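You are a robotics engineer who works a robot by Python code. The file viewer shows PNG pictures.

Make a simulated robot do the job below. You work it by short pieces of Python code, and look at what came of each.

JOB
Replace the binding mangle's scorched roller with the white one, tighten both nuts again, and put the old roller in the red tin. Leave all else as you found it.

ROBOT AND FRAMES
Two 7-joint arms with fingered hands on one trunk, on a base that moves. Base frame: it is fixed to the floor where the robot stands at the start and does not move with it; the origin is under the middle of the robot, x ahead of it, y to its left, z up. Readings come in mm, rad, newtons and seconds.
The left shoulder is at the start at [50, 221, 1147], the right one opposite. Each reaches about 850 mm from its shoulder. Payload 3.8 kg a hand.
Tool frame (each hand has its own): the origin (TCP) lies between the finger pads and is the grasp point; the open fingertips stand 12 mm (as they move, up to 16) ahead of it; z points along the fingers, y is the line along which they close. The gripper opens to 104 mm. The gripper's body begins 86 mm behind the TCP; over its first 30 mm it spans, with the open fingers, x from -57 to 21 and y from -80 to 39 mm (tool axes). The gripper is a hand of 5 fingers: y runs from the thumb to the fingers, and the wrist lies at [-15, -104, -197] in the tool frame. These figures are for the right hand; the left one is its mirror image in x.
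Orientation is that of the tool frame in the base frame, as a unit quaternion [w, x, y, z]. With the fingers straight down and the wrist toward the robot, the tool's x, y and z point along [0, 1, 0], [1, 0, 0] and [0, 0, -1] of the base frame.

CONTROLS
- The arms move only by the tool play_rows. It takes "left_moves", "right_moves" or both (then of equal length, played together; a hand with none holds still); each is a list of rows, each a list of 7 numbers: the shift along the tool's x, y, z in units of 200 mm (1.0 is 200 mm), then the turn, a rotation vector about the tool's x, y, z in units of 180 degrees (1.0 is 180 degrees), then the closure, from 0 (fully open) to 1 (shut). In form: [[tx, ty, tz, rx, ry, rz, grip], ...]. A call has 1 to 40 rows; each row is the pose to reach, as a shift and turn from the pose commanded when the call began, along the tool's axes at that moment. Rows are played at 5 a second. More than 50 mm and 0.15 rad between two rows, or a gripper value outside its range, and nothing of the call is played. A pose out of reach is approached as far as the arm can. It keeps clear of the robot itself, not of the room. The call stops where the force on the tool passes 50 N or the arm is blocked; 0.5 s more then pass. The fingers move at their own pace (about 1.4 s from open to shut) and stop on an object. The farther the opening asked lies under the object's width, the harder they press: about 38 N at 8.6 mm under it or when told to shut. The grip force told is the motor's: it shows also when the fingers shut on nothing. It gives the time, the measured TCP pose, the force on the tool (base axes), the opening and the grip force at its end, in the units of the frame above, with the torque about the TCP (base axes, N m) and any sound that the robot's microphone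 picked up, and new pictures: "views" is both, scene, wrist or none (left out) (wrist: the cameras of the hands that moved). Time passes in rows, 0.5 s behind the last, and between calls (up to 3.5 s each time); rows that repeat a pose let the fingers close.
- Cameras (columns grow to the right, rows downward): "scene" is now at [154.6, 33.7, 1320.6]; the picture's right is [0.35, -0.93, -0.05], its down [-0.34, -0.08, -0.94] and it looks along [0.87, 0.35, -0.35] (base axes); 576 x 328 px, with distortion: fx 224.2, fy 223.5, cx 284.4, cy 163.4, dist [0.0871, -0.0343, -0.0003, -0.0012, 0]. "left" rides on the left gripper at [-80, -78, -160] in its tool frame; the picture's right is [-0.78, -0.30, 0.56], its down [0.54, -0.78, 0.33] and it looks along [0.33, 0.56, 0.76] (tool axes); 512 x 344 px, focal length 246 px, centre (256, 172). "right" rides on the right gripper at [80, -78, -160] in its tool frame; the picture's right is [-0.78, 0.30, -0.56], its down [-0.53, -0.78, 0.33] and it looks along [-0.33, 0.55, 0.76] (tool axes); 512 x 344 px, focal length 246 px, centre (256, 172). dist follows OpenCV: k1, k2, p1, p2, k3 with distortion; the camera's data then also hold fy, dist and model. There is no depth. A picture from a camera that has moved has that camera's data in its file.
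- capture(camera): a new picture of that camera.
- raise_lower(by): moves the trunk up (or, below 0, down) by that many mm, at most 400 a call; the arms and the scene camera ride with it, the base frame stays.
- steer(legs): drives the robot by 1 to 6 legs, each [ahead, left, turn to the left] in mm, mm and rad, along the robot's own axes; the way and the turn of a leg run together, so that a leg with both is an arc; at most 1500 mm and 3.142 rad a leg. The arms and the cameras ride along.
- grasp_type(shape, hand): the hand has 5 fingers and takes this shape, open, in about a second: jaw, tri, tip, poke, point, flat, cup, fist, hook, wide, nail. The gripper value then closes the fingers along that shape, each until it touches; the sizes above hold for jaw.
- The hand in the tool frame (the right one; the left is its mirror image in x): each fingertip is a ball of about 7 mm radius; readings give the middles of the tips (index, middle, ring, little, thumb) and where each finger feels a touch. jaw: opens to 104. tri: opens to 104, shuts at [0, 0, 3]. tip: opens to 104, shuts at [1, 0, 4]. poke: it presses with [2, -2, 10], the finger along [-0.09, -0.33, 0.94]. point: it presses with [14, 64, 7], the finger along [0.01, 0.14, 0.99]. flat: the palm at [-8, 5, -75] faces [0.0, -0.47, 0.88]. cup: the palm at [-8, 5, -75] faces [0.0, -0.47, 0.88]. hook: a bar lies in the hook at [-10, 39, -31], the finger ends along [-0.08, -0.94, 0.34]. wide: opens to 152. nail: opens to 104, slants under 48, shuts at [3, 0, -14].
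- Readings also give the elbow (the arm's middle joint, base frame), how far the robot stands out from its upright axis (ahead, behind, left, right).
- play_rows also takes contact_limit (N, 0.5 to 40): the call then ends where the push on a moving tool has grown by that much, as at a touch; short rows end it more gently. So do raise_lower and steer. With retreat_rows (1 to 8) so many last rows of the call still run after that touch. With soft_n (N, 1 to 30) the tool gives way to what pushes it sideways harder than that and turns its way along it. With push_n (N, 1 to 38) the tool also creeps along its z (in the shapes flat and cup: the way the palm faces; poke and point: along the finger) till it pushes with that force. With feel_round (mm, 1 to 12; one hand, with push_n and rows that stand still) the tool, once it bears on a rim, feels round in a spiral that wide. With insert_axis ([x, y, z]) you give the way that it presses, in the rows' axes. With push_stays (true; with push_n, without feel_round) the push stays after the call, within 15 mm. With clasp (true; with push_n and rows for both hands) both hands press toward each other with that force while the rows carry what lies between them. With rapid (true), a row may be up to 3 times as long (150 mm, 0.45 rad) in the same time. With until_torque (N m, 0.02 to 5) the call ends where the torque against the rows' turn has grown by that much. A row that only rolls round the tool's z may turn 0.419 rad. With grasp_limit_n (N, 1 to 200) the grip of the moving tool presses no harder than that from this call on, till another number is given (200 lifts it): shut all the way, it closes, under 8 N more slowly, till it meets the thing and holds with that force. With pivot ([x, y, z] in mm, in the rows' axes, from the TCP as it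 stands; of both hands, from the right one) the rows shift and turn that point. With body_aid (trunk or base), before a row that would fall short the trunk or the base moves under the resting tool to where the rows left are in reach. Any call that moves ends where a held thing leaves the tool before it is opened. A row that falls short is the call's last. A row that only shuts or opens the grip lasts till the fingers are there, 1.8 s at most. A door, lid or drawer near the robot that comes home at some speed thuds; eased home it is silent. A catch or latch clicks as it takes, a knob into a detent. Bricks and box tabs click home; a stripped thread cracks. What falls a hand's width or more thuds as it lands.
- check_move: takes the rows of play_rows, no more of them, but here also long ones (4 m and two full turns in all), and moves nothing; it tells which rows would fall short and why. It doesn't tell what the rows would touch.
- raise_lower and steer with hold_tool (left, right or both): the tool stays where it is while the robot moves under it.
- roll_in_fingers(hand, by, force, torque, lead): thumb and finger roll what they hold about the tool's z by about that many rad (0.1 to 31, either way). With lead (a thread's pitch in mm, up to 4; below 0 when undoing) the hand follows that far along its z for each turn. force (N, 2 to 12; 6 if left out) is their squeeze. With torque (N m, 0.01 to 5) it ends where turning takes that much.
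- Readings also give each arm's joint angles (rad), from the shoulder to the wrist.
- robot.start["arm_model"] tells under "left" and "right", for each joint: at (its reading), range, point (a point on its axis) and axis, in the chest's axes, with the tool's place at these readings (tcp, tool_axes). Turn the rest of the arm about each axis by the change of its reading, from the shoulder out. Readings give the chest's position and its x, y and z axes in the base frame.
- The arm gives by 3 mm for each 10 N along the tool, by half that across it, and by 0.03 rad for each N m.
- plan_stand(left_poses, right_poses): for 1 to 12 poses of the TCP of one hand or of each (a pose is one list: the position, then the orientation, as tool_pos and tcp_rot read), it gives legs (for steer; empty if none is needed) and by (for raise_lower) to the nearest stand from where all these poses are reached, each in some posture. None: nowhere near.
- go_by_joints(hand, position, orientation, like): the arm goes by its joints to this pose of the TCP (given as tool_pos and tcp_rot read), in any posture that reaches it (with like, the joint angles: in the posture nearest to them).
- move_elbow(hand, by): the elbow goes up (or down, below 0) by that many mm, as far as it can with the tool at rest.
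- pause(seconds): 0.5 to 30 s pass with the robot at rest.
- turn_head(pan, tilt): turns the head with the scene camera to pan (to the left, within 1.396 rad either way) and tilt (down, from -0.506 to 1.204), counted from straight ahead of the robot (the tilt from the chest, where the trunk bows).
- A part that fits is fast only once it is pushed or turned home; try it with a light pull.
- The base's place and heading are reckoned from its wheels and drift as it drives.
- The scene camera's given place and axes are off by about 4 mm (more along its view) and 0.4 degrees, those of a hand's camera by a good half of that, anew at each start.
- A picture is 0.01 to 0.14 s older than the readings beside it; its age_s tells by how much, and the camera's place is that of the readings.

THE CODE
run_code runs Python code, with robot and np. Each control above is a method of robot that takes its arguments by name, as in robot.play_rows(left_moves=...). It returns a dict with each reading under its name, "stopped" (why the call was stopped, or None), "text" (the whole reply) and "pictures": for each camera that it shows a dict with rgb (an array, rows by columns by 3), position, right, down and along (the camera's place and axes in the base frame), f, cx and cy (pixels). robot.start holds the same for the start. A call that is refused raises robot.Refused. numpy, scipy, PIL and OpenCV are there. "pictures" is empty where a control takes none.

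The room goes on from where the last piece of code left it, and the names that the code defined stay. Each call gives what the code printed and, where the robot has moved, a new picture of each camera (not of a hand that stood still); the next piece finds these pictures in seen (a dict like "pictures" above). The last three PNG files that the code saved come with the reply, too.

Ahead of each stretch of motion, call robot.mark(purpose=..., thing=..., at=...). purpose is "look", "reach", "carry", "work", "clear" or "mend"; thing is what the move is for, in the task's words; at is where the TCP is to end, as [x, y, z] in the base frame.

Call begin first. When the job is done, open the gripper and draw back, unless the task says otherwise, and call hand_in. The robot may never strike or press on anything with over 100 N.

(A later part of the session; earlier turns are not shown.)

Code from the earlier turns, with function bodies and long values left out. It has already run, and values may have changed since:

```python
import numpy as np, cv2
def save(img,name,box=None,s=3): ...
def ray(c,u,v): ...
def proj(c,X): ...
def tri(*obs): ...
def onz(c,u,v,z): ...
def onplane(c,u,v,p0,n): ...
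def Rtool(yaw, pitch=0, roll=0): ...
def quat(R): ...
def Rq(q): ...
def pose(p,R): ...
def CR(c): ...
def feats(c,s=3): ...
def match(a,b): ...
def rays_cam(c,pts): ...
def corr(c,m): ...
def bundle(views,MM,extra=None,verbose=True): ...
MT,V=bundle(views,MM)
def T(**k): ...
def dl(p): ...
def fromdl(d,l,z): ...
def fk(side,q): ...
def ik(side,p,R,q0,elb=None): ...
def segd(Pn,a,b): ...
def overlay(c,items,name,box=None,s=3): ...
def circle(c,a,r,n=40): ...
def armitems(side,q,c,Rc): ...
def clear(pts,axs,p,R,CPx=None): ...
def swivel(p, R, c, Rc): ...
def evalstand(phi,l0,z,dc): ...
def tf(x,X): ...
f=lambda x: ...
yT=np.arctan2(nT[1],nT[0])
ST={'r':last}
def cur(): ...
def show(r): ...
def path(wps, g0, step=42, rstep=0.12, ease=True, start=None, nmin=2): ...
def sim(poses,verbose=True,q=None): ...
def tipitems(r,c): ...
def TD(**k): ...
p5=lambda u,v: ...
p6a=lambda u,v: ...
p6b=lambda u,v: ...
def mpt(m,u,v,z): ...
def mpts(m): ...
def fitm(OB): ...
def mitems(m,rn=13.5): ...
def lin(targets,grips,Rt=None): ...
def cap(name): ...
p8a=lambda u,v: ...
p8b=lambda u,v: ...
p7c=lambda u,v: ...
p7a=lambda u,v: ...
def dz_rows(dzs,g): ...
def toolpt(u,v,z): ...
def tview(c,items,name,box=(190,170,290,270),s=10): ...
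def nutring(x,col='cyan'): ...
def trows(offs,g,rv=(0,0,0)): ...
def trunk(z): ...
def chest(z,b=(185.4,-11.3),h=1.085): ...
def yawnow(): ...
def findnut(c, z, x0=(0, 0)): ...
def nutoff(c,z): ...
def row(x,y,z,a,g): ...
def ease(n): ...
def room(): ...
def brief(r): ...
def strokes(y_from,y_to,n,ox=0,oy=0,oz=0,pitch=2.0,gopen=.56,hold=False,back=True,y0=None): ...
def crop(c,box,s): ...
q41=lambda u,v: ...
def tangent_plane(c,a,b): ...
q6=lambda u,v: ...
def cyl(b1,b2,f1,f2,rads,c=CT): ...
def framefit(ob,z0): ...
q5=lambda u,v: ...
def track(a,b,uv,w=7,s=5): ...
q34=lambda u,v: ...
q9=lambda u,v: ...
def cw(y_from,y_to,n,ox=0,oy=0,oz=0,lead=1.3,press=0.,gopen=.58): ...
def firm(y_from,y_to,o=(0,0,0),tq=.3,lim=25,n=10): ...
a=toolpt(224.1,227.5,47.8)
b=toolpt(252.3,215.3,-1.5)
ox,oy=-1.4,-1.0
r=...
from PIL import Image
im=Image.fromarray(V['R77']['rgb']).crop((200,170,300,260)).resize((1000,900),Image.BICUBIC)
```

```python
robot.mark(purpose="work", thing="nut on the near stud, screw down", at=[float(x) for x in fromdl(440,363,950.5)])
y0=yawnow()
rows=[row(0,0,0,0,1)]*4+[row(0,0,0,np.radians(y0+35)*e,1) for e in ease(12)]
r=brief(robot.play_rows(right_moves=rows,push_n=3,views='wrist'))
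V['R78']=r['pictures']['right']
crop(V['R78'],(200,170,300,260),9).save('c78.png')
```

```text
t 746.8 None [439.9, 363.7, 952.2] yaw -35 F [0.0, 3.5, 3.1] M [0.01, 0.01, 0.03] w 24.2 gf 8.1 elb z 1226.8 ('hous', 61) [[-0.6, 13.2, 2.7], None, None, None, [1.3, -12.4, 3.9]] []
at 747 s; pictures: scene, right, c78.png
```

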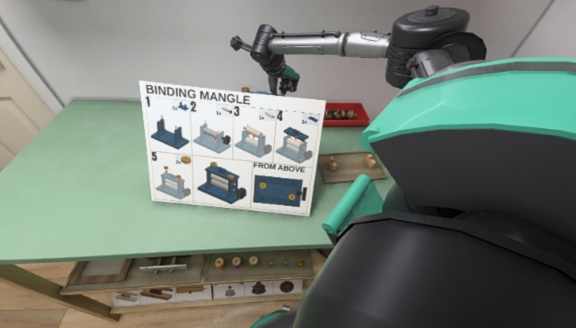

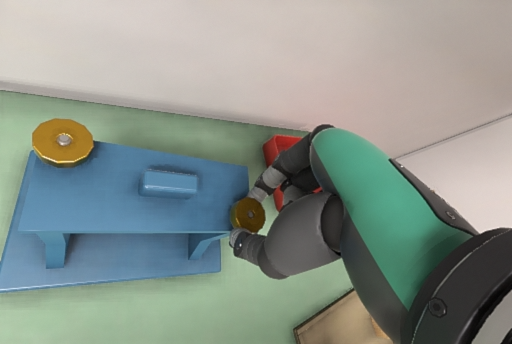

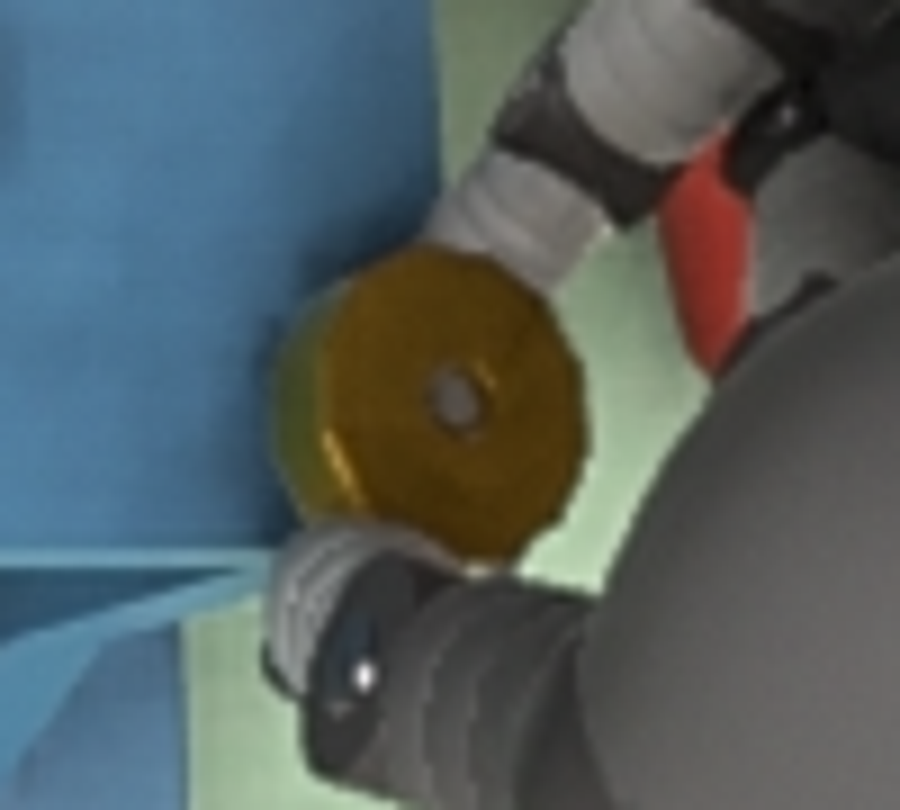

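```python
p,R=cur();o=R.T@np.array([0,.5,0.])
rows=cw(62,-35,2,o[0],o[1],-.3,lead=1.0,press=.5);print(len(rows))
r=brief(robot.play_rows(right_moves=rows,grasp_limit_n=18,views='wrist'))
V['R79']=r['pictures']['right']
crop(V['R79'],(200,170,300,260),9).save('c79.png')
```

```text
34
t 759.5 None [439.8, 364.1, 950.7] yaw -35 F [-1.3, 2.5, 0.1] M [0.05, 0.02, 0.06] w 23.0 gf 18.3 elb z 1226.8 ('hous', 58) [[0.7, 14.4, 2.7], None, None, None, [0.2, -11.6, 1.2]] []
at 760 s; pictures: scene, c79.png
```

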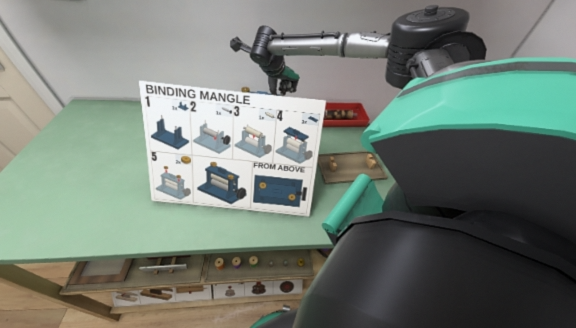

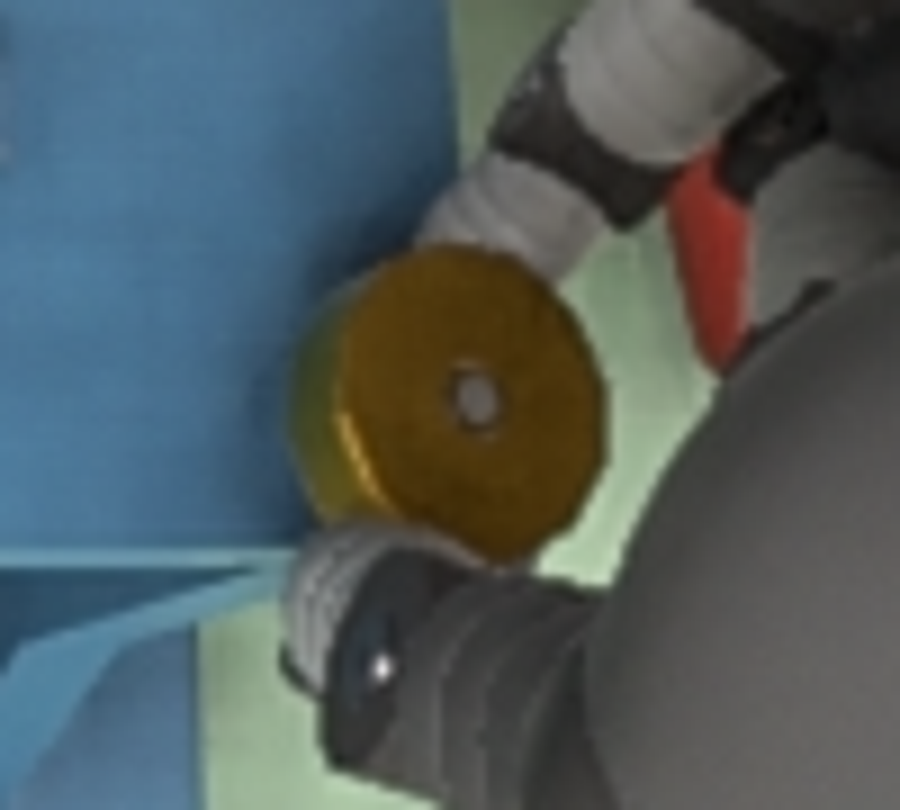

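```python
def lat():
    F=np.array(ST['r']['right_wrist_force'],float);F[2]=0
    return np.clip(F*0.12,-.5,.5)
for k in range(4):
    p,R=cur();o=R.T@lat()
    r=brief(robot.play_rows(right_moves=cw(62,-35,2,o[0],o[1],0,lead=0,press=0),grasp_limit_n=20,views='wrist'))
    if r['stopped'] or r['right_gripper_width']<15 or abs(r['right_moment'][2])>.15 or room()[1]<38: break
V['R80']=r['pictures']['right']
crop(V['R80'],(200,170,300,260),9).save('c80.png')
```

```text
t 771.4 None [440.9, 364.1, 950.9] yaw -35 F [2.8, 4.2, 0.6] M [0.01, -0.04, 0.02] w 16.2 gf 20.2 elb z 1227.9 ('hous', 58) [[1.1, 13.7, 5.0], None, None, None, [1.6, -12.3, 3.6]] []
t 784.2 None [440.0, 361.6, 950.4] yaw -35 F [-1.0, -2.1, -0.3] M [0.02, 0.04, 0.03] w 19.5 gf 20.4 elb z 1228.4 ('hous', 58) [[1.5, 12.5, 4.2], None, None, None, [6.2, -12.9, 2.4]] []
t 796.5 None [440.6, 363.5, 949.8] yaw -35 F [-0.6, 2.8, 0.7] M [0.03, -0.05, 0.07] w 20.1 gf 20.4 elb z 1234.2 ('hous', 58) [[3.7, 13.0, 3.8], None, None, None, [-1.4, -12.1, 2.3]] []
t 808.5 None [440.0, 361.8, 949.6] yaw -35 F [-1.2, -3.0, 0.4] M [0.0, -0.01, 0.04] w 20.4 gf 20.5 elb z 1233.6 ('hous', 59) [[4.5, 12.8, 4.0], None, None, None, [2.9, -12.5, 2.4]] []
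at 809 s; pictures: scene, c80.png
```

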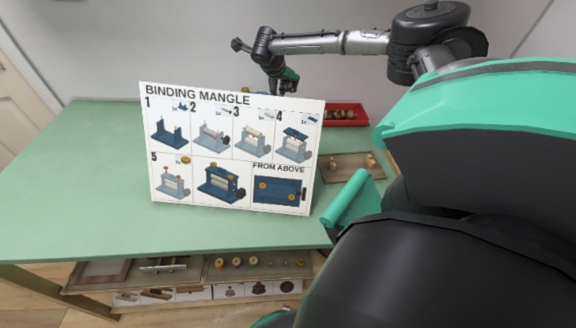

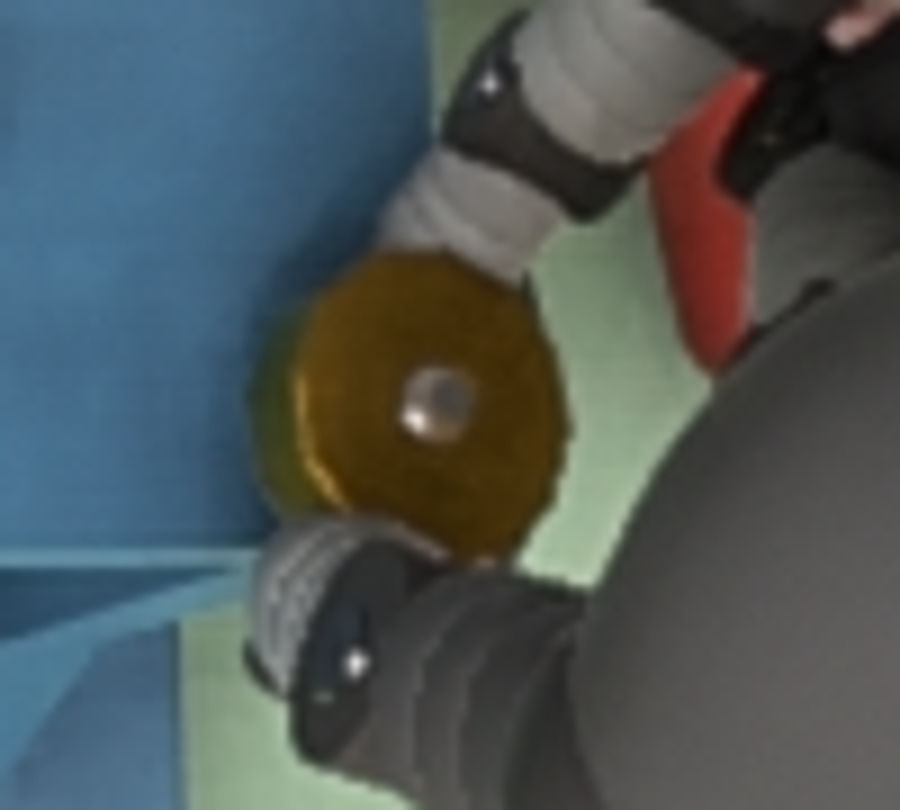

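```python
nstroke=11
for k in range(6):
    r=firm(62,-35,o=lat()*.6,tq=.3);nstroke+=1
    if r['stopped'] or r['right_gripper_width']<14 or abs(r['right_moment'][2])>.2 or room()[1]<38: break
print(nstroke)
V['R81']=r['pictures']['right'] if r['pictures'] else cap('right')
crop(V['R81'],(200,170,300,260),9).save('c81.png')
```

```text
t 815.4 None [440.6, 363.1, 950.1] yaw -35 F [-0.6, 0.9, -0.6] M [0.04, 0.01, 0.04] w 19.7 gf 25.0 elb z 1236.7 ('hous', 58) [[0.9, 13.8, 4.2], None, None, None, [1.1, -12.8, 3.0]] []
t 822.7 None [439.9, 363.7, 950.6] yaw -35 F [-1.0, 3.1, -0.3] M [0.04, 0.03, 0.07] w 19.7 gf 25.5 elb z 1231.3 ('hous', 59) [[0.1, 14.3, 4.8], None, None, None, [0.3, -12.1, 2.8]] []
t 830.1 None [440.0, 364.2, 950.2] yaw -35 F [-1.2, 3.0, 0.5] M [0.02, 0.06, 0.01] w 21.2 gf 25.0 elb z 1227.9 ('hous', 60) [[0.2, 15.1, 2.9], None, None, None, [0.7, -12.0, 3.3]] []
t 837.5 None [438.6, 363.6, 949.8] yaw -35 F [-1.2, 3.0, 0.3] M [0.03, -0.01, 0.03] w 24.4 gf 16.3 elb z 1219.8 ('hous', 59) [[2.5, 13.7, 2.3], None, None, None, [-0.8, -11.3, 3.3]] []
t 844.9 None [443.5, 368.0, 950.2] yaw -34 F [6.9, 10.7, -0.6] M [0.04, -0.02, 0.21] w 16.7 gf 25.0 elb z 1214.6 ('hous', 60) [[-0.2, 13.5, 3.9], None, None, None, [-2.6, -12.1, 2.1]] []
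16
at 845 s; pictures: scene, right, c81.png
```

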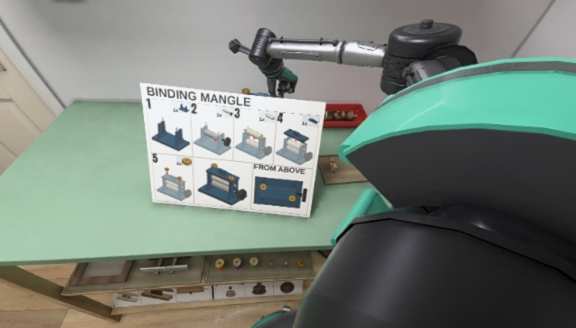

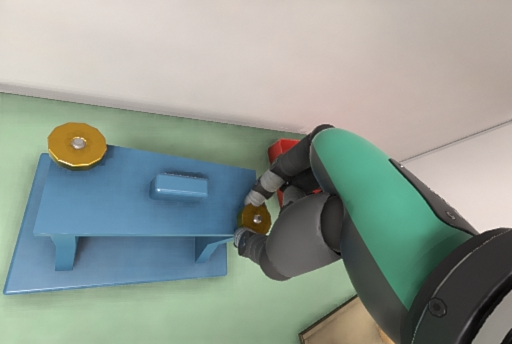

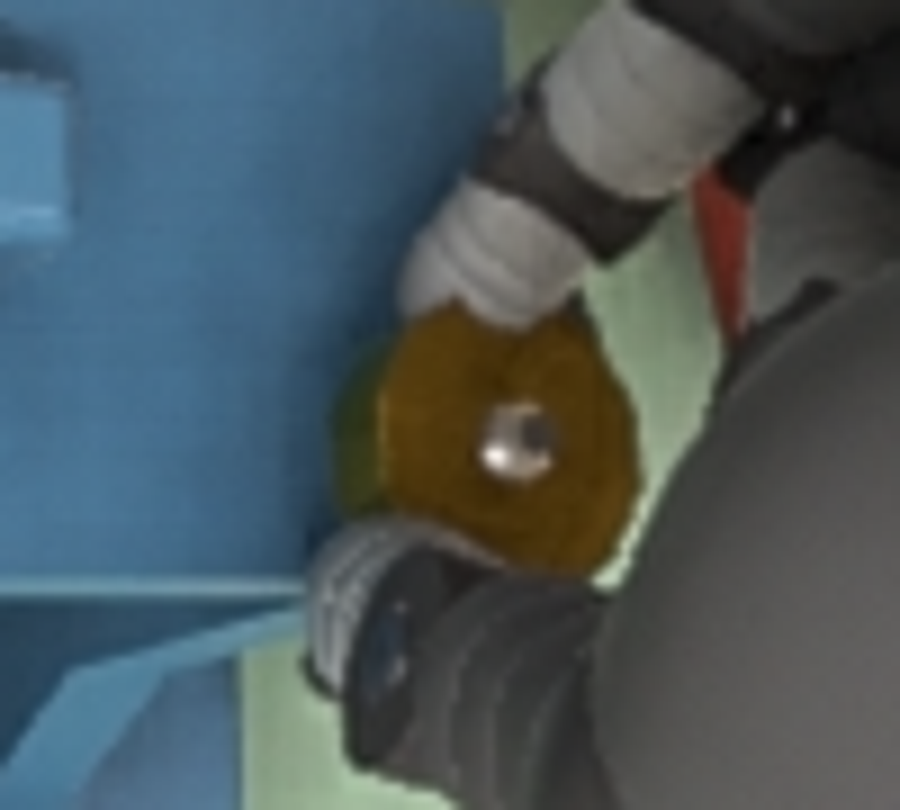

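```python
show(ST['r'])
for nm,uv in (('R78',(63.5,139)),('R81',(79,143.5))):
    c=corr(V[nm],MT['R']) if 'corrd' not in V[nm] else V[nm]
    print(nm, dl(onz(c,uv[0],uv[1],953)))
print(toolpt(200+532/9,170+437/9,950.2-953.3), toolpt(200+450/9,170+402/9,949.6-953.3))
```

```text
t 844.9 stopped None | tcp [935.3, 158.2, 950.2] dl [443.5, 368.0, 950.2] rot(d,l,z) deg [0.4, -0.5, -34.1]
   F [6.9, 10.7, -0.6] M [0.04, -0.02, 0.21] w 16.7 gf 25.0 q [1.452, 1.258, -1.593, 1.375, 0.89, -1.393, 1.684] elbow [133.7, 168.0, 1214.6]
    right_fingertips: [[0.8, 14.7, 3.1], [-9.3, -2.5, -58.4], [-25.1, -5.4, -65.0], [-36.9, -6.2, -71.1], [-1.2, -15.9, 2.1]]
    right_touch: [[-0.2, 13.5, 3.9], -, -, -, [-2.6, -12.1, 2.1]]
    right joints allow a turn about the tool's z of: [1.047, -2.269]
R78 [495.3 475.8 953. ]
R81 [495.2 475.6 953. ]
[-6.7  1.7 -3.1] [ 2.1  0.2 -3.7]
at 845 s; pictures: none, as the robot has not moved
```

```python
rows=cw(62,-35,1,0,0,0,lead=0);i=[k for k,x in enumerate(rows) if x[6]==1][0]
r=brief(robot.play_rows(right_moves=rows[:i],views='wrist'))
V['R82']=r['pictures']['right']
crop(V['R82'],(200,170,300,260),9).save('c82.png')
```

```text
t 849.2 None [439.5, 363.2, 951.1] yaw 61 F [0.5, 0.5, 0.0] M [-0.02, 0.06, 0.02] w 43.6 gf 0.1 elb z 1215.3 ('cam', 77) None []
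at 849 s; pictures: scene, right, c82.png
```

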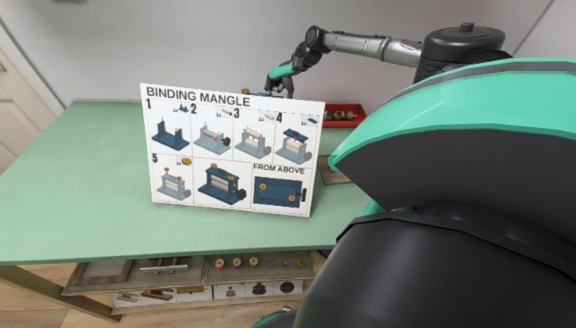

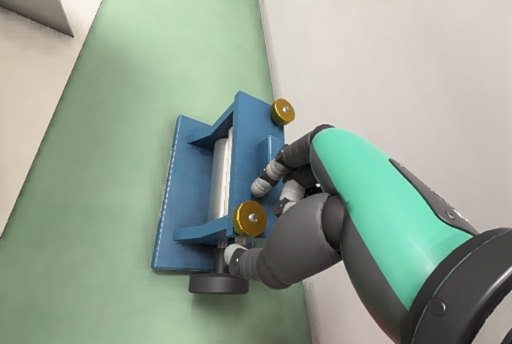

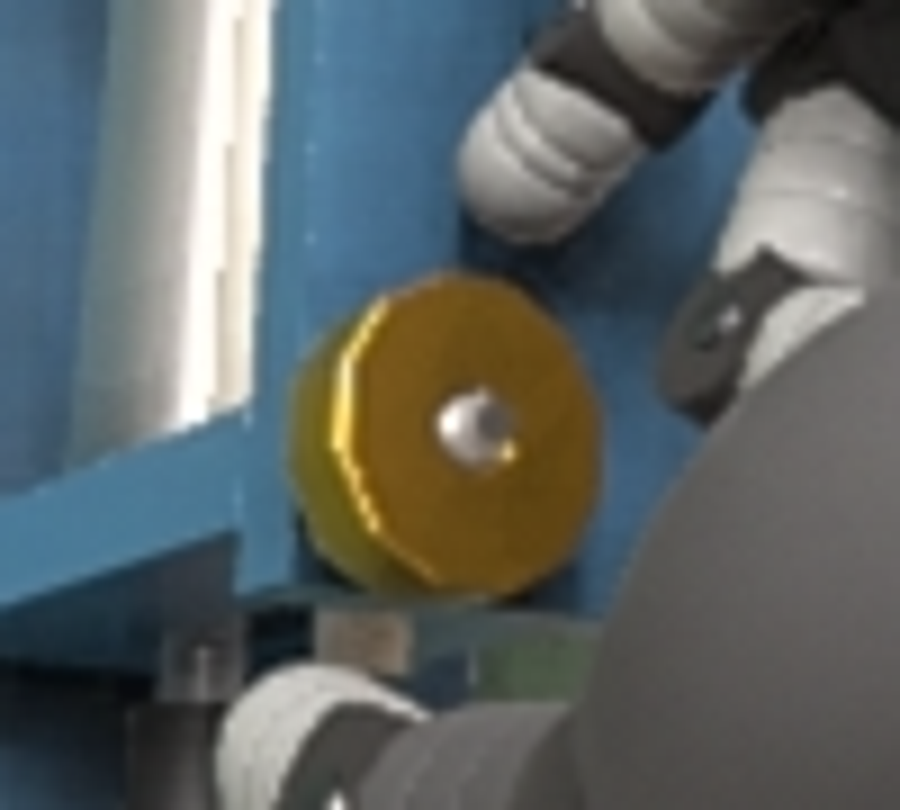

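```python
for z in (-1,0,1,2):
    print(z, toolpt(200+470/9,170+437/9,z), findnut(V['R82'],z))
print(toolpt(200+490/9,170+420/9,-2.5))
for nm,box in (('R82',(265,92,305,132)),('R82',(228,195,272,239))):
    crop(V[nm],box,20).save('n%d.png'%box[0])
```

```text
-1 [-2.1 -0.3 -1. ] [-2.8  0.4 -1. ]
0 [-2.6  0.2  0. ] [-3.2  1.   0. ]
1 [-3.1  0.6  1. ] [-3.6  1.4  1. ]
2 [-3.6  1.1  2. ] [-4.2  1.8  2. ]
[-2.6  1.3 -2.5]
at 849 s; pictures: n265.png, n228.png
```

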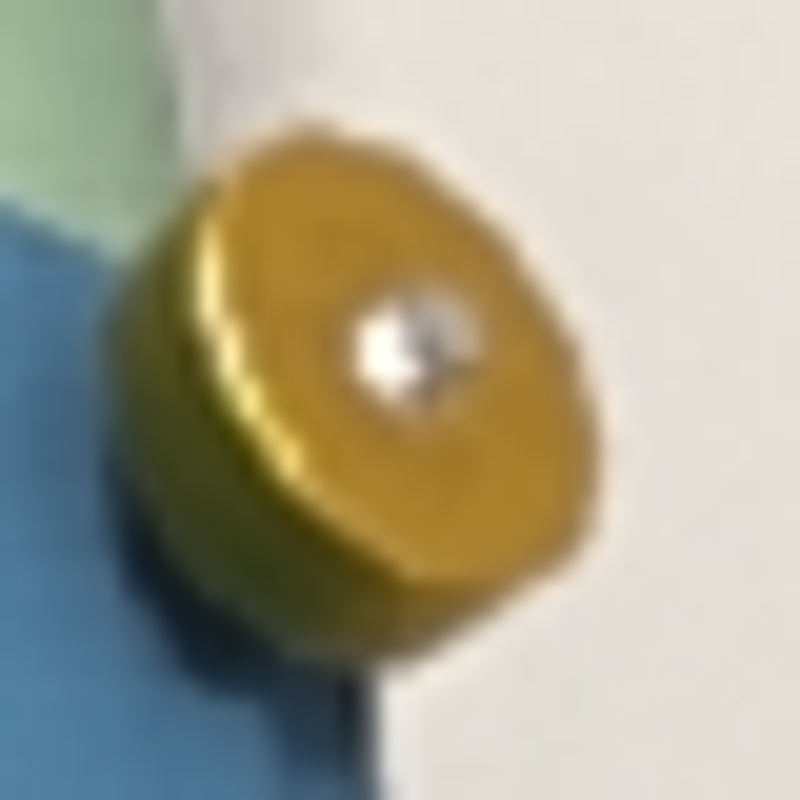

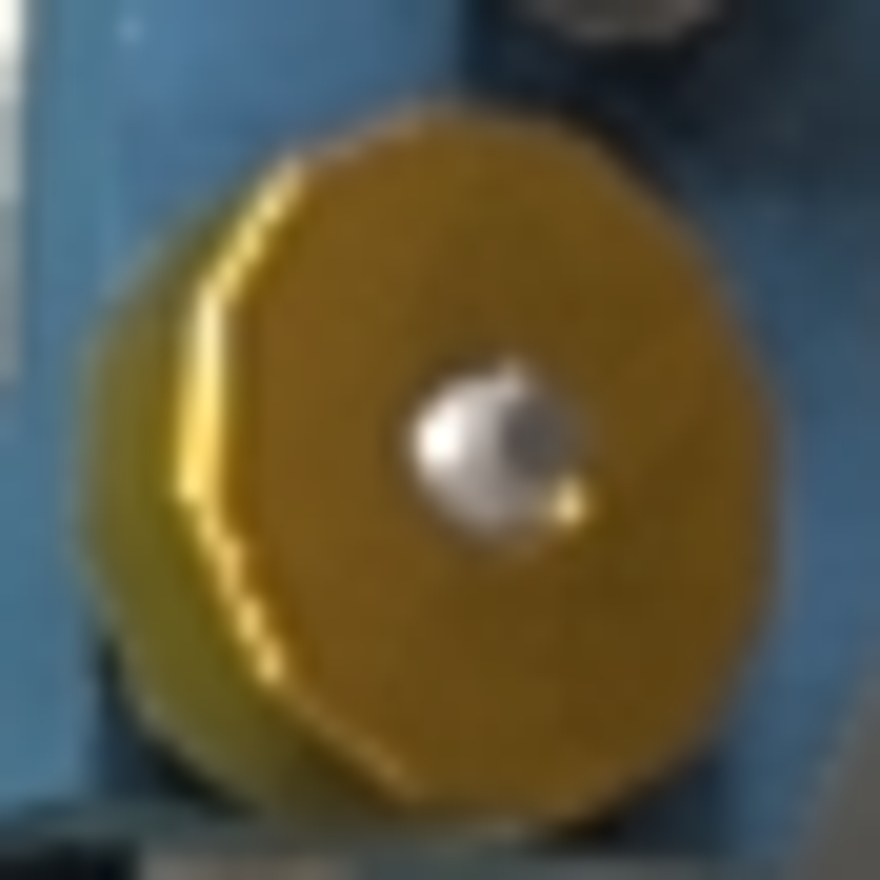

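```python
r=brief(robot.play_rows(right_moves=[row(-1.8,.3,.2,0,.58),row(-1.8,.3,.2,0,1)],grasp_limit_n=25))
if not r['stopped'] and r['right_gripper_width']>14:
    r=brief(robot.play_rows(right_moves=[row(0,0,0,np.radians(90)*e,1) for e in ease(13)],until_torque=.28,views='wrist'))
    V['R83']=r['pictures']['right']
    crop(V['R83'],(200,170,300,260),9).save('c83.png')
```

```text
t 850.9 None [443.0, 365.1, 950.2] yaw 61 F [-0.2, -0.9, -0.6] M [0.04, 0.0, -0.08] w 24.4 gf 25.1 elb z 1212.5 ('cam', 79) [[1.3, 14.3, 3.8], None, None, None, [-0.1, -14.1, 2.3]] []
t 853.6 stopped in row 8 (right hand): the torque grew by the amount asked; the commanded pose is now the measured one [442.9, 363.4, 949.6] yaw 11 F [0.7, -0.8, 0.6] M [0.01, 0.02, 0.34] w 19.5 gf 25.1 elb z 1218.4 ('fore', 67) [[0.8, 11.7, 3.7], None, None, None, [-1.7, -14.2, 2.2]] []
at 854 s; pictures: scene, right, c83.png
```

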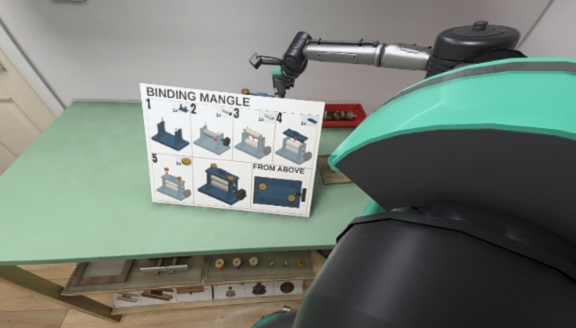

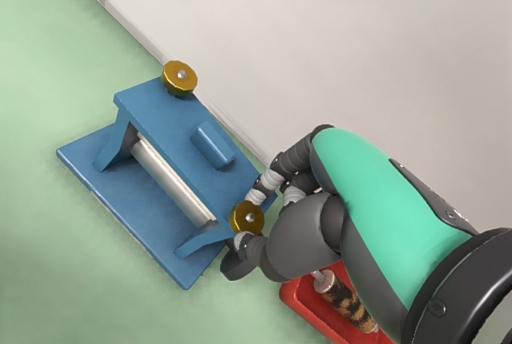

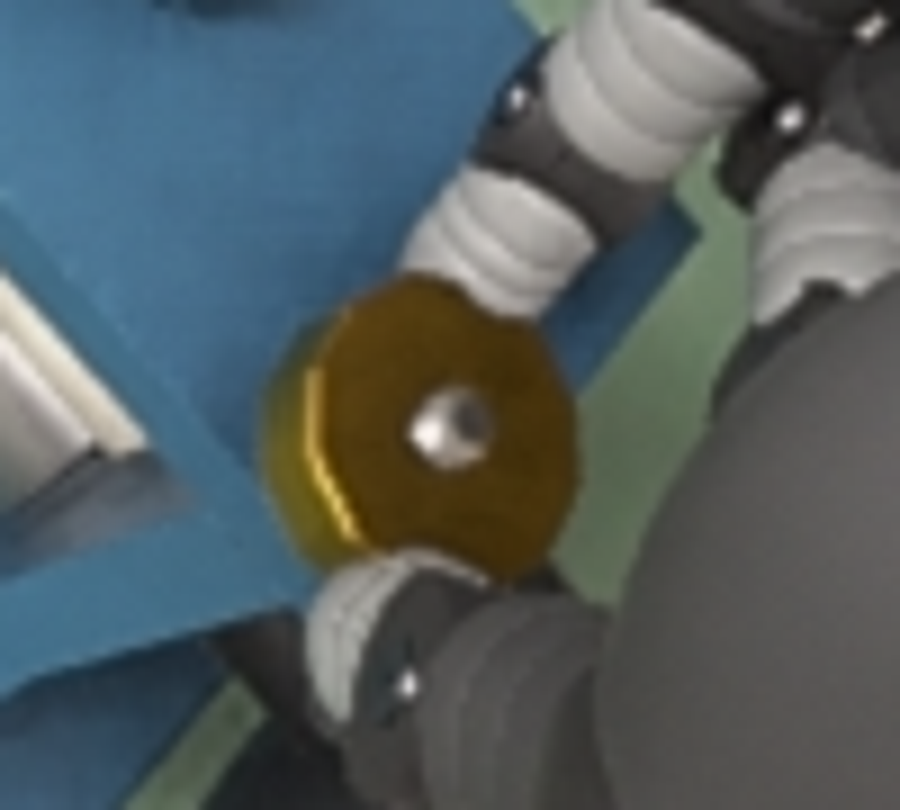

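```python
r=brief(robot.play_rows(right_moves=[row(0,0,0,np.radians(a),1) for a in (1,2,3,4,5,5)],until_torque=.14,views='wrist'))
V['R84']=r['pictures']['right']
crop(V['R84'],(200,170,300,260),9).save('c84.png')
```

```text
t 854.8 None [442.6, 363.3, 949.8] yaw 7 F [-0.5, -1.3, 0.2] M [-0.01, -0.04, 0.37] w 19.4 gf 25.2 elb z 1219.1 ('hous', 64) [[0.7, 13.1, 3.7], None, None, None, [-0.3, -14.1, 2.1]] []
at 855 s; pictures: scene, right, c84.png
```

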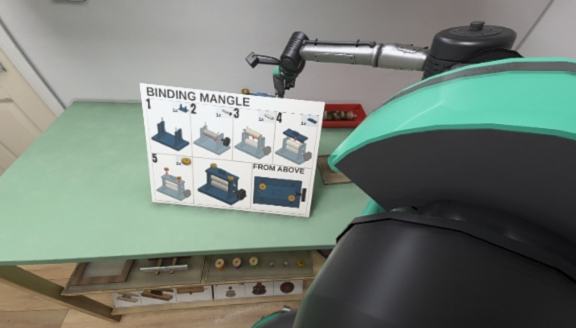

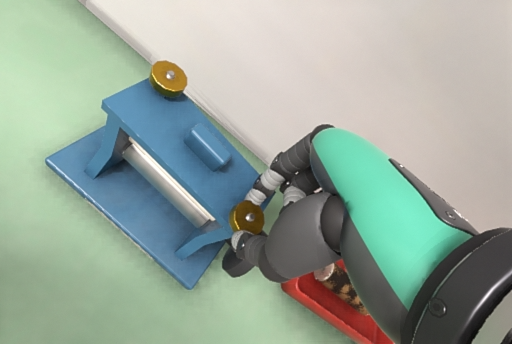

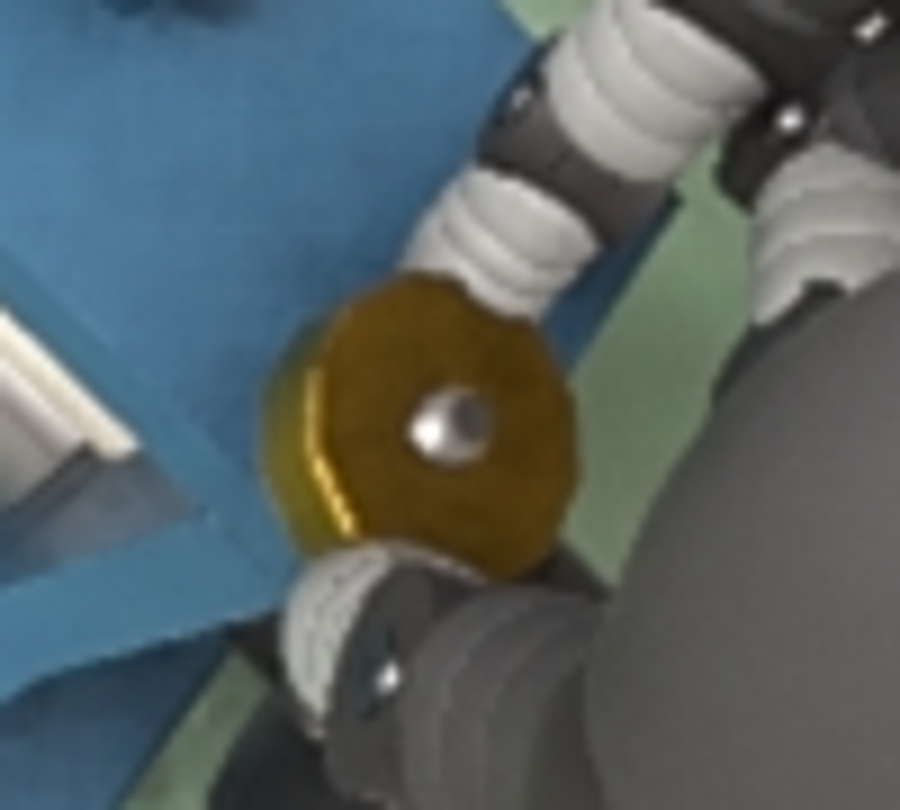

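```python
print(list(V.keys()))
for k,c in V.items():
    try: print(k, dl(np.array(c['position'])).tolist(), np.round(c['along'],2).tolist())
    except Exception as e: print(k,e)
a=crop(V['R83'],(225,195,270,240),16);b=crop(V['R84'],(225,195,270,240),16)
W=Image.new('RGB',(1440,720));W.paste(a,(0,0));W.paste(b,(720,0));W.save('cmp.png')
```

```text
['S0', 'S1', 'S2', 'S3', 'R0', 'R3', 'L0', 'L3', 'S4', 'R4', 'L4', 'R5', 'R6', 'R7', 'R8', 'R9', 'R10', 'R11', 'R12', 'R13', 'R14', 'R15', 'R16', 'R17', 'R18', 'R19', 'R20', 'R21', 'R22', 'R23', 'R24', 'R25', 'R26', 'R27', 'R28', 'R29', 'R30', 'R31', 'R32', 'R33', 'R34', 'R35', 'R36', 'R37', 'R38', 'R39', 'R40', 'R41', 'R42', 'R43', 'R44', 'R45', 'R46', 'S46', 'R47', 'R48', 'R49', 'R50', 'R51', 'R52', 'R53', 'R54', 'R55', 'R56', 'R57', 'R58', 'R59', 'R60', 'R61', 'R62', 'R63', 'R64', 'R650', 'R651', 'R652', 'R660', 'R661', 'R662', 'R67', 'R68', 'R69', 'R70', 'R710', 'R711', 'R72', 'R73', 'R74', 'R75', 'R76', 'R77', 'R78', 'R79', 'R80', 'R81', 'R82', 'R83', 'R84']
S0 [-339.8, 443.9, 1323.0] [0.87, 0.34, -0.35]
S1 [-376.8, 359.1, 1302.1] [0.67, -0.52, -0.53]
S2 [-366.0, 492.3, 1296.2] [0.46, 0.66, -0.59]
S3 [-407.3, 449.9, 1526.5] [0.8, 0.2, -0.56]
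R0 [-137.1, 298.6, 1208.7] [0.55, -0.34, -0.76]
R3 [-138.6, 298.3, 1427.8] [0.56, -0.34, -0.76]
L0 [-145.9, 589.1, 1259.2] [0.56, 0.33, -0.76]
L3 [-147.3, 589.1, 1478.1] [0.56, 0.33, -0.76]
S4 [-236.4, 386.9, 1508.2] [0.69, 0.13, -0.72]
R4 [-23.4, 648.3, 1428.3] [0.56, 0.33, -0.76]
L4 [-286.3, 772.5, 1477.9] [-0.04, 0.65, -0.76]
R5 [341.7, 470.8, 1260.9] [0.61, -0.21, -0.76]
R6 [370.5, 451.5, 1137.8] [0.6, -0.26, -0.76]
R7 [373.3, 451.3, 1108.6] [0.59, -0.27, -0.76]
R8 [333.6, 353.4, 1113.5] [0.52, 0.37, -0.77]
R9 [336.0, 334.7, 1118.3] [0.45, 0.45, -0.77]
R10 [340.0, 404.6, 1125.5] [0.64, 0.08, -0.76]
R11 [338.4, 406.3, 1112.9] [0.64, 0.07, -0.76]
R12 [333.8, 332.4, 1121.6] [0.45, 0.46, -0.76]
R13 [296.3, 196.7, 1009.8] [0.57, -0.29, -0.77]
R14 [292.9, 194.2, 993.3] [0.58, -0.29, -0.76]
R15 [291.5, 194.2, 1015.9] [0.58, -0.29, -0.76]
R16 [423.7, 561.4, 1132.5] [0.6, -0.24, -0.76]
R17 [425.2, 561.8, 1132.7] [0.6, -0.24, -0.76]
R18 [425.6, 558.2, 1109.0] [0.6, -0.24, -0.76]
R19 [396.4, 514.5, 1112.2] [0.63, 0.08, -0.77]
R20 [396.2, 514.5, 1112.7] [0.63, 0.08, -0.77]
R21 [388.7, 499.8, 1110.5] [0.62, 0.19, -0.76]
R22 [388.5, 498.4, 1110.4] [0.62, 0.19, -0.76]
R23 [387.1, 465.7, 1111.0] [0.53, 0.37, -0.76]
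R24 [387.1, 466.8, 1112.8] [0.53, 0.38, -0.76]
R25 [388.1, 464.3, 1116.4] [0.53, 0.38, -0.76]
R26 [386.7, 464.6, 1116.4] [0.53, 0.37, -0.76]
R27 [386.7, 463.7, 1126.6] [0.53, 0.37, -0.76]
R28 [385.8, 466.1, 1145.9] [0.53, 0.37, -0.76]
R29 [299.3, 236.2, 1005.8] [0.58, -0.29, -0.76]
R30 [296.8, 238.0, 994.6] [0.58, -0.29, -0.76]
R31 [296.9, 236.3, 1017.5] [0.58, -0.29, -0.76]
R32 [401.3, 510.2, 1149.7] [0.59, -0.27, -0.76]
R33 [403.3, 508.0, 1109.6] [0.59, -0.27, -0.76]
R34 [403.2, 508.1, 1109.2] [0.59, -0.27, -0.76]
R35 [404.1, 508.6, 1145.1] [0.59, -0.27, -0.76]
R36 [335.4, 209.2, 1044.0] [0.62, -0.19, -0.76]
R37 [335.3, 208.3, 1022.9] [0.62, -0.19, -0.76]
R38 [334.1, 207.7, 1022.4] [0.62, -0.19, -0.76]
R39 [333.6, 206.7, 1023.3] [0.62, -0.19, -0.76]
R40 [333.1, 209.6, 1048.0] [0.62, -0.19, -0.76]
R41 [404.2, 505.9, 1136.5] [0.58, -0.27, -0.77]
R42 [402.5, 507.4, 1067.3] [0.59, -0.27, -0.76]
R43 [402.9, 507.4, 1066.8] [0.59, -0.27, -0.76]
R44 [403.8, 508.3, 1103.7] [0.59, -0.27, -0.76]
R45 [429.7, 199.4, 1039.6] [0.62, -0.18, -0.76]
R46 [429.3, 200.7, 1071.7] [0.62, -0.18, -0.76]
S46 [-218.6, 406.4, 1360.0] [0.67, 0.09, -0.74]
R47 [166.0, 201.8, 1074.1] [0.64, -0.13, -0.76]
R48 [164.9, 206.8, 1016.2] [0.64, -0.13, -0.76]
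R49 [406.4, 505.5, 1130.8] [0.59, -0.27, -0.76]
R50 [404.3, 508.9, 1064.9] [0.58, -0.27, -0.76]
R51 [403.3, 509.4, 1135.2] [0.59, -0.27, -0.76]
R52 [334.0, 208.1, 1049.5] [0.62, -0.19, -0.76]
R53 [333.6, 207.5, 1024.2] [0.62, -0.19, -0.76]
R54 [403.1, 507.8, 1145.7] [0.59, -0.27, -0.76]
R55 [404.3, 509.2, 1110.4] [0.59, -0.27, -0.76]
R56 [403.6, 508.8, 1148.8] [0.59, -0.27, -0.76]
R57 [298.4, 240.6, 1015.6] [0.57, -0.29, -0.77]
R58 [297.2, 238.4, 992.1] [0.58, -0.29, -0.76]
R59 [383.9, 467.1, 1146.2] [0.54, 0.37, -0.76]
R60 [383.8, 467.2, 1146.1] [0.54, 0.36, -0.76]
R61 [386.5, 465.2, 1116.2] [0.54, 0.36, -0.76]
R62 [462.8, 579.7, 1114.0] [0.46, -0.45, -0.77]
R63 [466.8, 581.7, 1112.1] [0.46, -0.46, -0.76]
R64 [465.1, 579.3, 1112.2] [0.46, -0.45, -0.77]
R650 [462.6, 581.1, 1111.1] [0.46, -0.45, -0.76]
R651 [466.0, 579.7, 1110.1] [0.46, -0.45, -0.77]
R652 [464.5, 580.4, 1108.2] [0.46, -0.45, -0.76]
R660 [464.8, 580.0, 1110.6] [0.46, -0.45, -0.76]
R661 [462.6, 579.7, 1110.1] [0.46, -0.45, -0.76]
R662 [464.1, 580.6, 1110.5] [0.46, -0.45, -0.76]
R67 [384.9, 466.4, 1108.4] [0.54, 0.36, -0.76]
R68 [465.0, 580.8, 1111.4] [0.46, -0.45, -0.77]
R69 [384.6, 466.6, 1109.1] [0.54, 0.36, -0.76]
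R70 [462.4, 579.6, 1110.2] [0.46, -0.45, -0.76]
R710 [462.7, 579.5, 1110.1] [0.46, -0.45, -0.76]
R711 [442.4, 570.8, 1109.5] [0.55, -0.34, -0.76]
R72 [451.4, 574.5, 1109.2] [0.52, -0.38, -0.76]
R73 [451.5, 576.4, 1139.0] [0.52, -0.39, -0.76]
R74 [293.9, 193.6, 1016.6] [0.57, -0.29, -0.77]
R75 [294.1, 193.0, 991.2] [0.57, -0.29, -0.77]
R76 [334.3, 331.7, 1145.2] [0.45, 0.46, -0.76]
R77 [330.3, 329.1, 1113.6] [0.45, 0.46, -0.76]
R78 [419.7, 472.2, 1112.1] [0.4, -0.5, -0.76]
R79 [419.6, 474.7, 1110.8] [0.41, -0.51, -0.76]
R80 [419.7, 471.1, 1112.0] [0.4, -0.51, -0.76]
R81 [421.4, 478.0, 1110.9] [0.41, -0.5, -0.76]
R82 [330.6, 335.0, 1110.8] [0.46, 0.46, -0.76]
R83 [347.2, 425.5, 1109.6] [0.65, -0.05, -0.76]
R84 [352.9, 432.9, 1109.4] [0.65, -0.11, -0.76]
at 855 s; pictures: cmp.png
```

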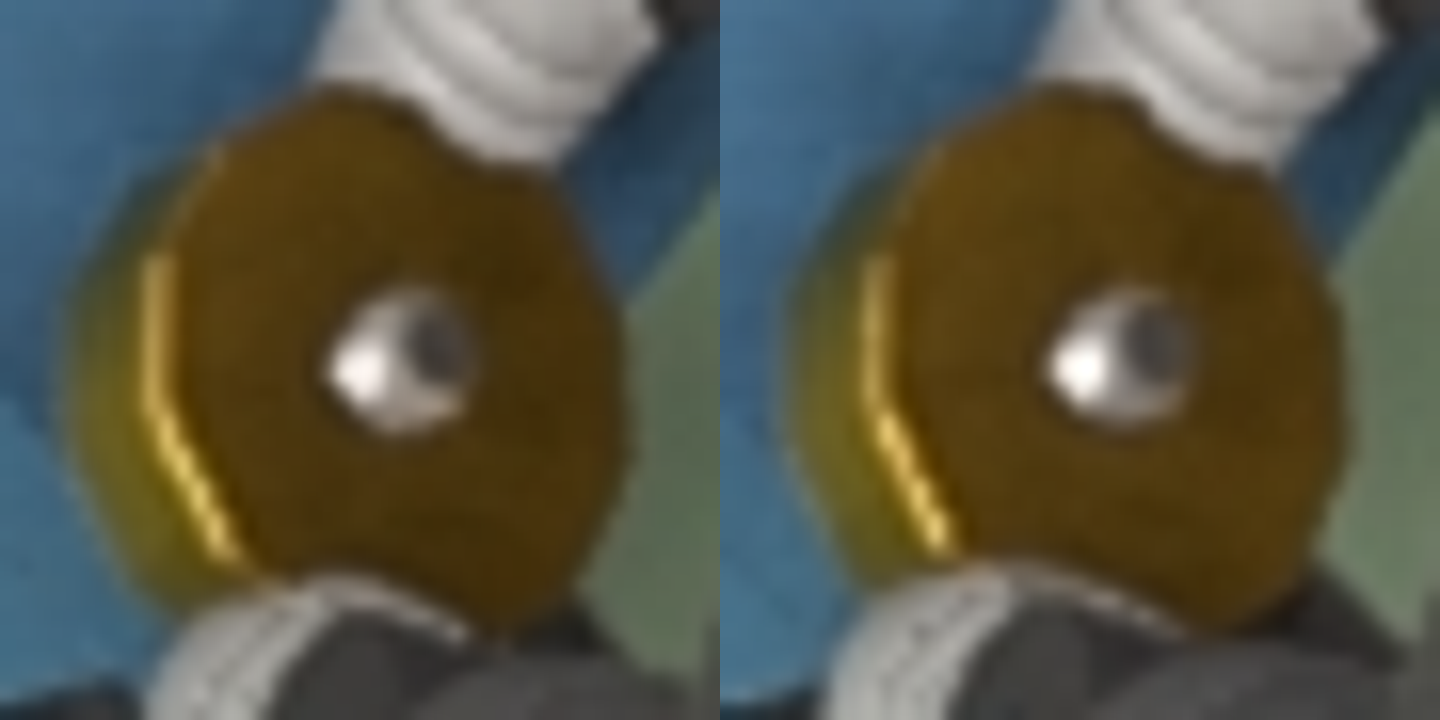

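```python
W=Image.new('RGB',(1800,1200))
for i,k in enumerate(['R7','R18','R72','R83','R84','R82']):
    W.paste(crop(V[k],(225,192,275,242),12),((i%3)*600,(i//3)*600))
W.save('cmp.png')
```

```text
at 855 s; pictures: cmp.png
```

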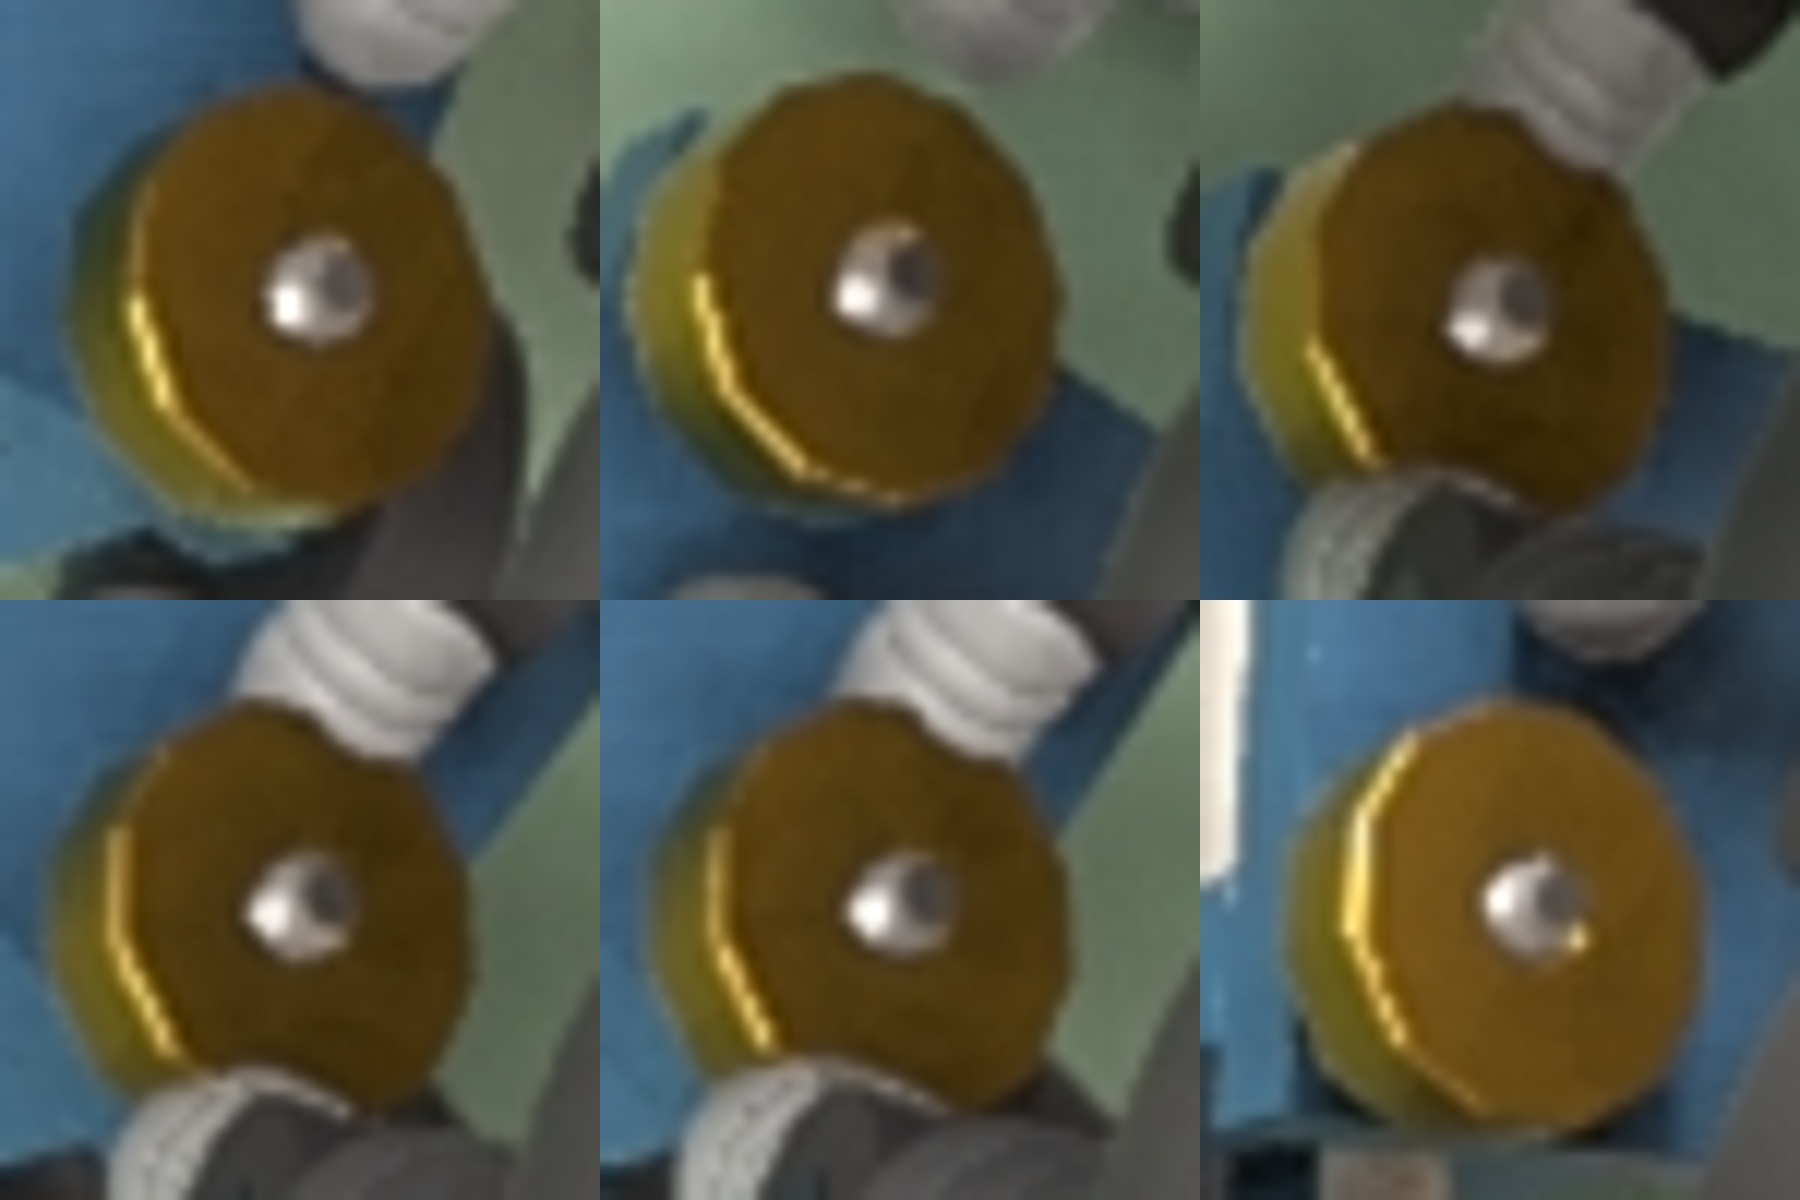

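```python
p,R=cur();print(dl(np.array(ST['r']['chest position'])))
d0=dl(p)
wps=[(fromdl(d0[0],d0[1],985),R,.5),(fromdl(425,345,1075),Rtool(yT+np.radians(10)),0.1),(fromdl(345,275,1150),Rtool(yT+np.radians(16)),0),(fromdl(240,190,1170),Rtool(yT+np.radians(22)),0),(fromdl(170,150,1170),Rtool(yT+np.radians(25)),0)]
rows,poses=path(wps,.58,35)
print(len(rows));sim(poses)
print(robot.check_move(right_moves=rows)['text'])
```

```text
[-333.   379.7 1238.2]
16
[443.0, 363.0, 965.0] err 0 [1.33, 1.47, -1.46, 1.51, 1.02, -0.95, 0.97] elbow [108.0, 109.0, 1222.0] hous 71
[442.0, 363.0, 993.0] err 0 [1.38, 1.49, -1.43, 1.53, 1.04, -1.01, 0.93] elbow [106.0, 105.0, 1227.0] hous 90
[438.0, 359.0, 1027.0] err 0 [1.42, 1.52, -1.39, 1.56, 1.08, -1.08, 0.86] elbow [102.0, 98.0, 1232.0] fore 115
[430.0, 350.0, 1060.0] err 0 [1.47, 1.56, -1.35, 1.6, 1.13, -1.15, 0.79] elbow [95.0, 88.0, 1237.0] fing 116
[420.0, 340.0, 1086.0] err 0 [1.5, 1.61, -1.32, 1.64, 1.16, -1.2, 0.74] elbow [87.0, 78.0, 1241.0] fing 112
[403.0, 325.0, 1109.0] err 0 [1.53, 1.68, -1.28, 1.71, 1.21, -1.25, 0.69] elbow [73.0, 61.0, 1245.0] fing 102
[380.0, 305.0, 1130.0] err 0 [1.56, 1.77, -1.25, 1.79, 1.26, -1.28, 0.64] elbow [54.0, 43.0, 1247.0] fing 87
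[356.0, 284.0, 1145.0] err 0 [1.59, 1.87, -1.23, 1.87, 1.32, -1.31, 0.59] elbow [31.0, 24.0, 1248.0] fing 77
[333.0, 265.0, 1154.0] err 0 [1.61, 1.96, -1.22, 1.95, 1.38, -1.32, 0.54] elbow [7.0, 8.0, 1248.0] fing 69
[308.0, 243.0, 1161.0] err 0 [1.64, 2.07, -1.21, 2.02, 1.44, -1.33, 0.47] elbow [-20.0, -6.0, 1245.0] fing 70
[282.0, 222.0, 1166.0] err 0 [1.68, 2.18, -1.2, 2.08, 1.5, -1.35, 0.4] elbow [-50.0, -18.0, 1240.0] fing 85
[256.0, 201.0, 1170.0] err 0 [1.71, 2.28, -1.19, 2.14, 1.56, -1.36, 0.33] elbow [-80.0, -26.0, 1232.0] fing 106
[228.0, 182.0, 1170.0] err 0 [1.76, 2.39, -1.18, 2.2, 1.62, -1.38, 0.25] elbow [-111.0, -31.0, 1222.0] fing 105
[200.0, 166.0, 1170.0] err 0 [1.8, 2.5, -1.17, 2.25, 1.68, -1.41, 0.18] elbow [-142.0, -32.0, 1210.0] fing 97
[179.0, 154.0, 1170.0] err 0 [1.94, 2.54, -1.18, 2.28, 1.66, -1.53, 0.13] elbow [-149.0, -27.0, 1178.0] fing 98
[170.0, 150.0, 1170.0] err 0 [2.04, 2.54, -1.19, 2.3, 1.64, -1.61, 0.12] elbow [-144.0, -22.0, 1156.0] fing 99
every row is in reach
right fingertips at the last pose, as now bent (base frame): [[732.0, -107.0, 1166.0], [724.0, -126.0, 1229.0], [733.0, -140.0, 1236.0], [739.0, -150.0, 1241.0], [707.0, -130.0, 1168.0]]
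at 855 s; pictures: scene
```

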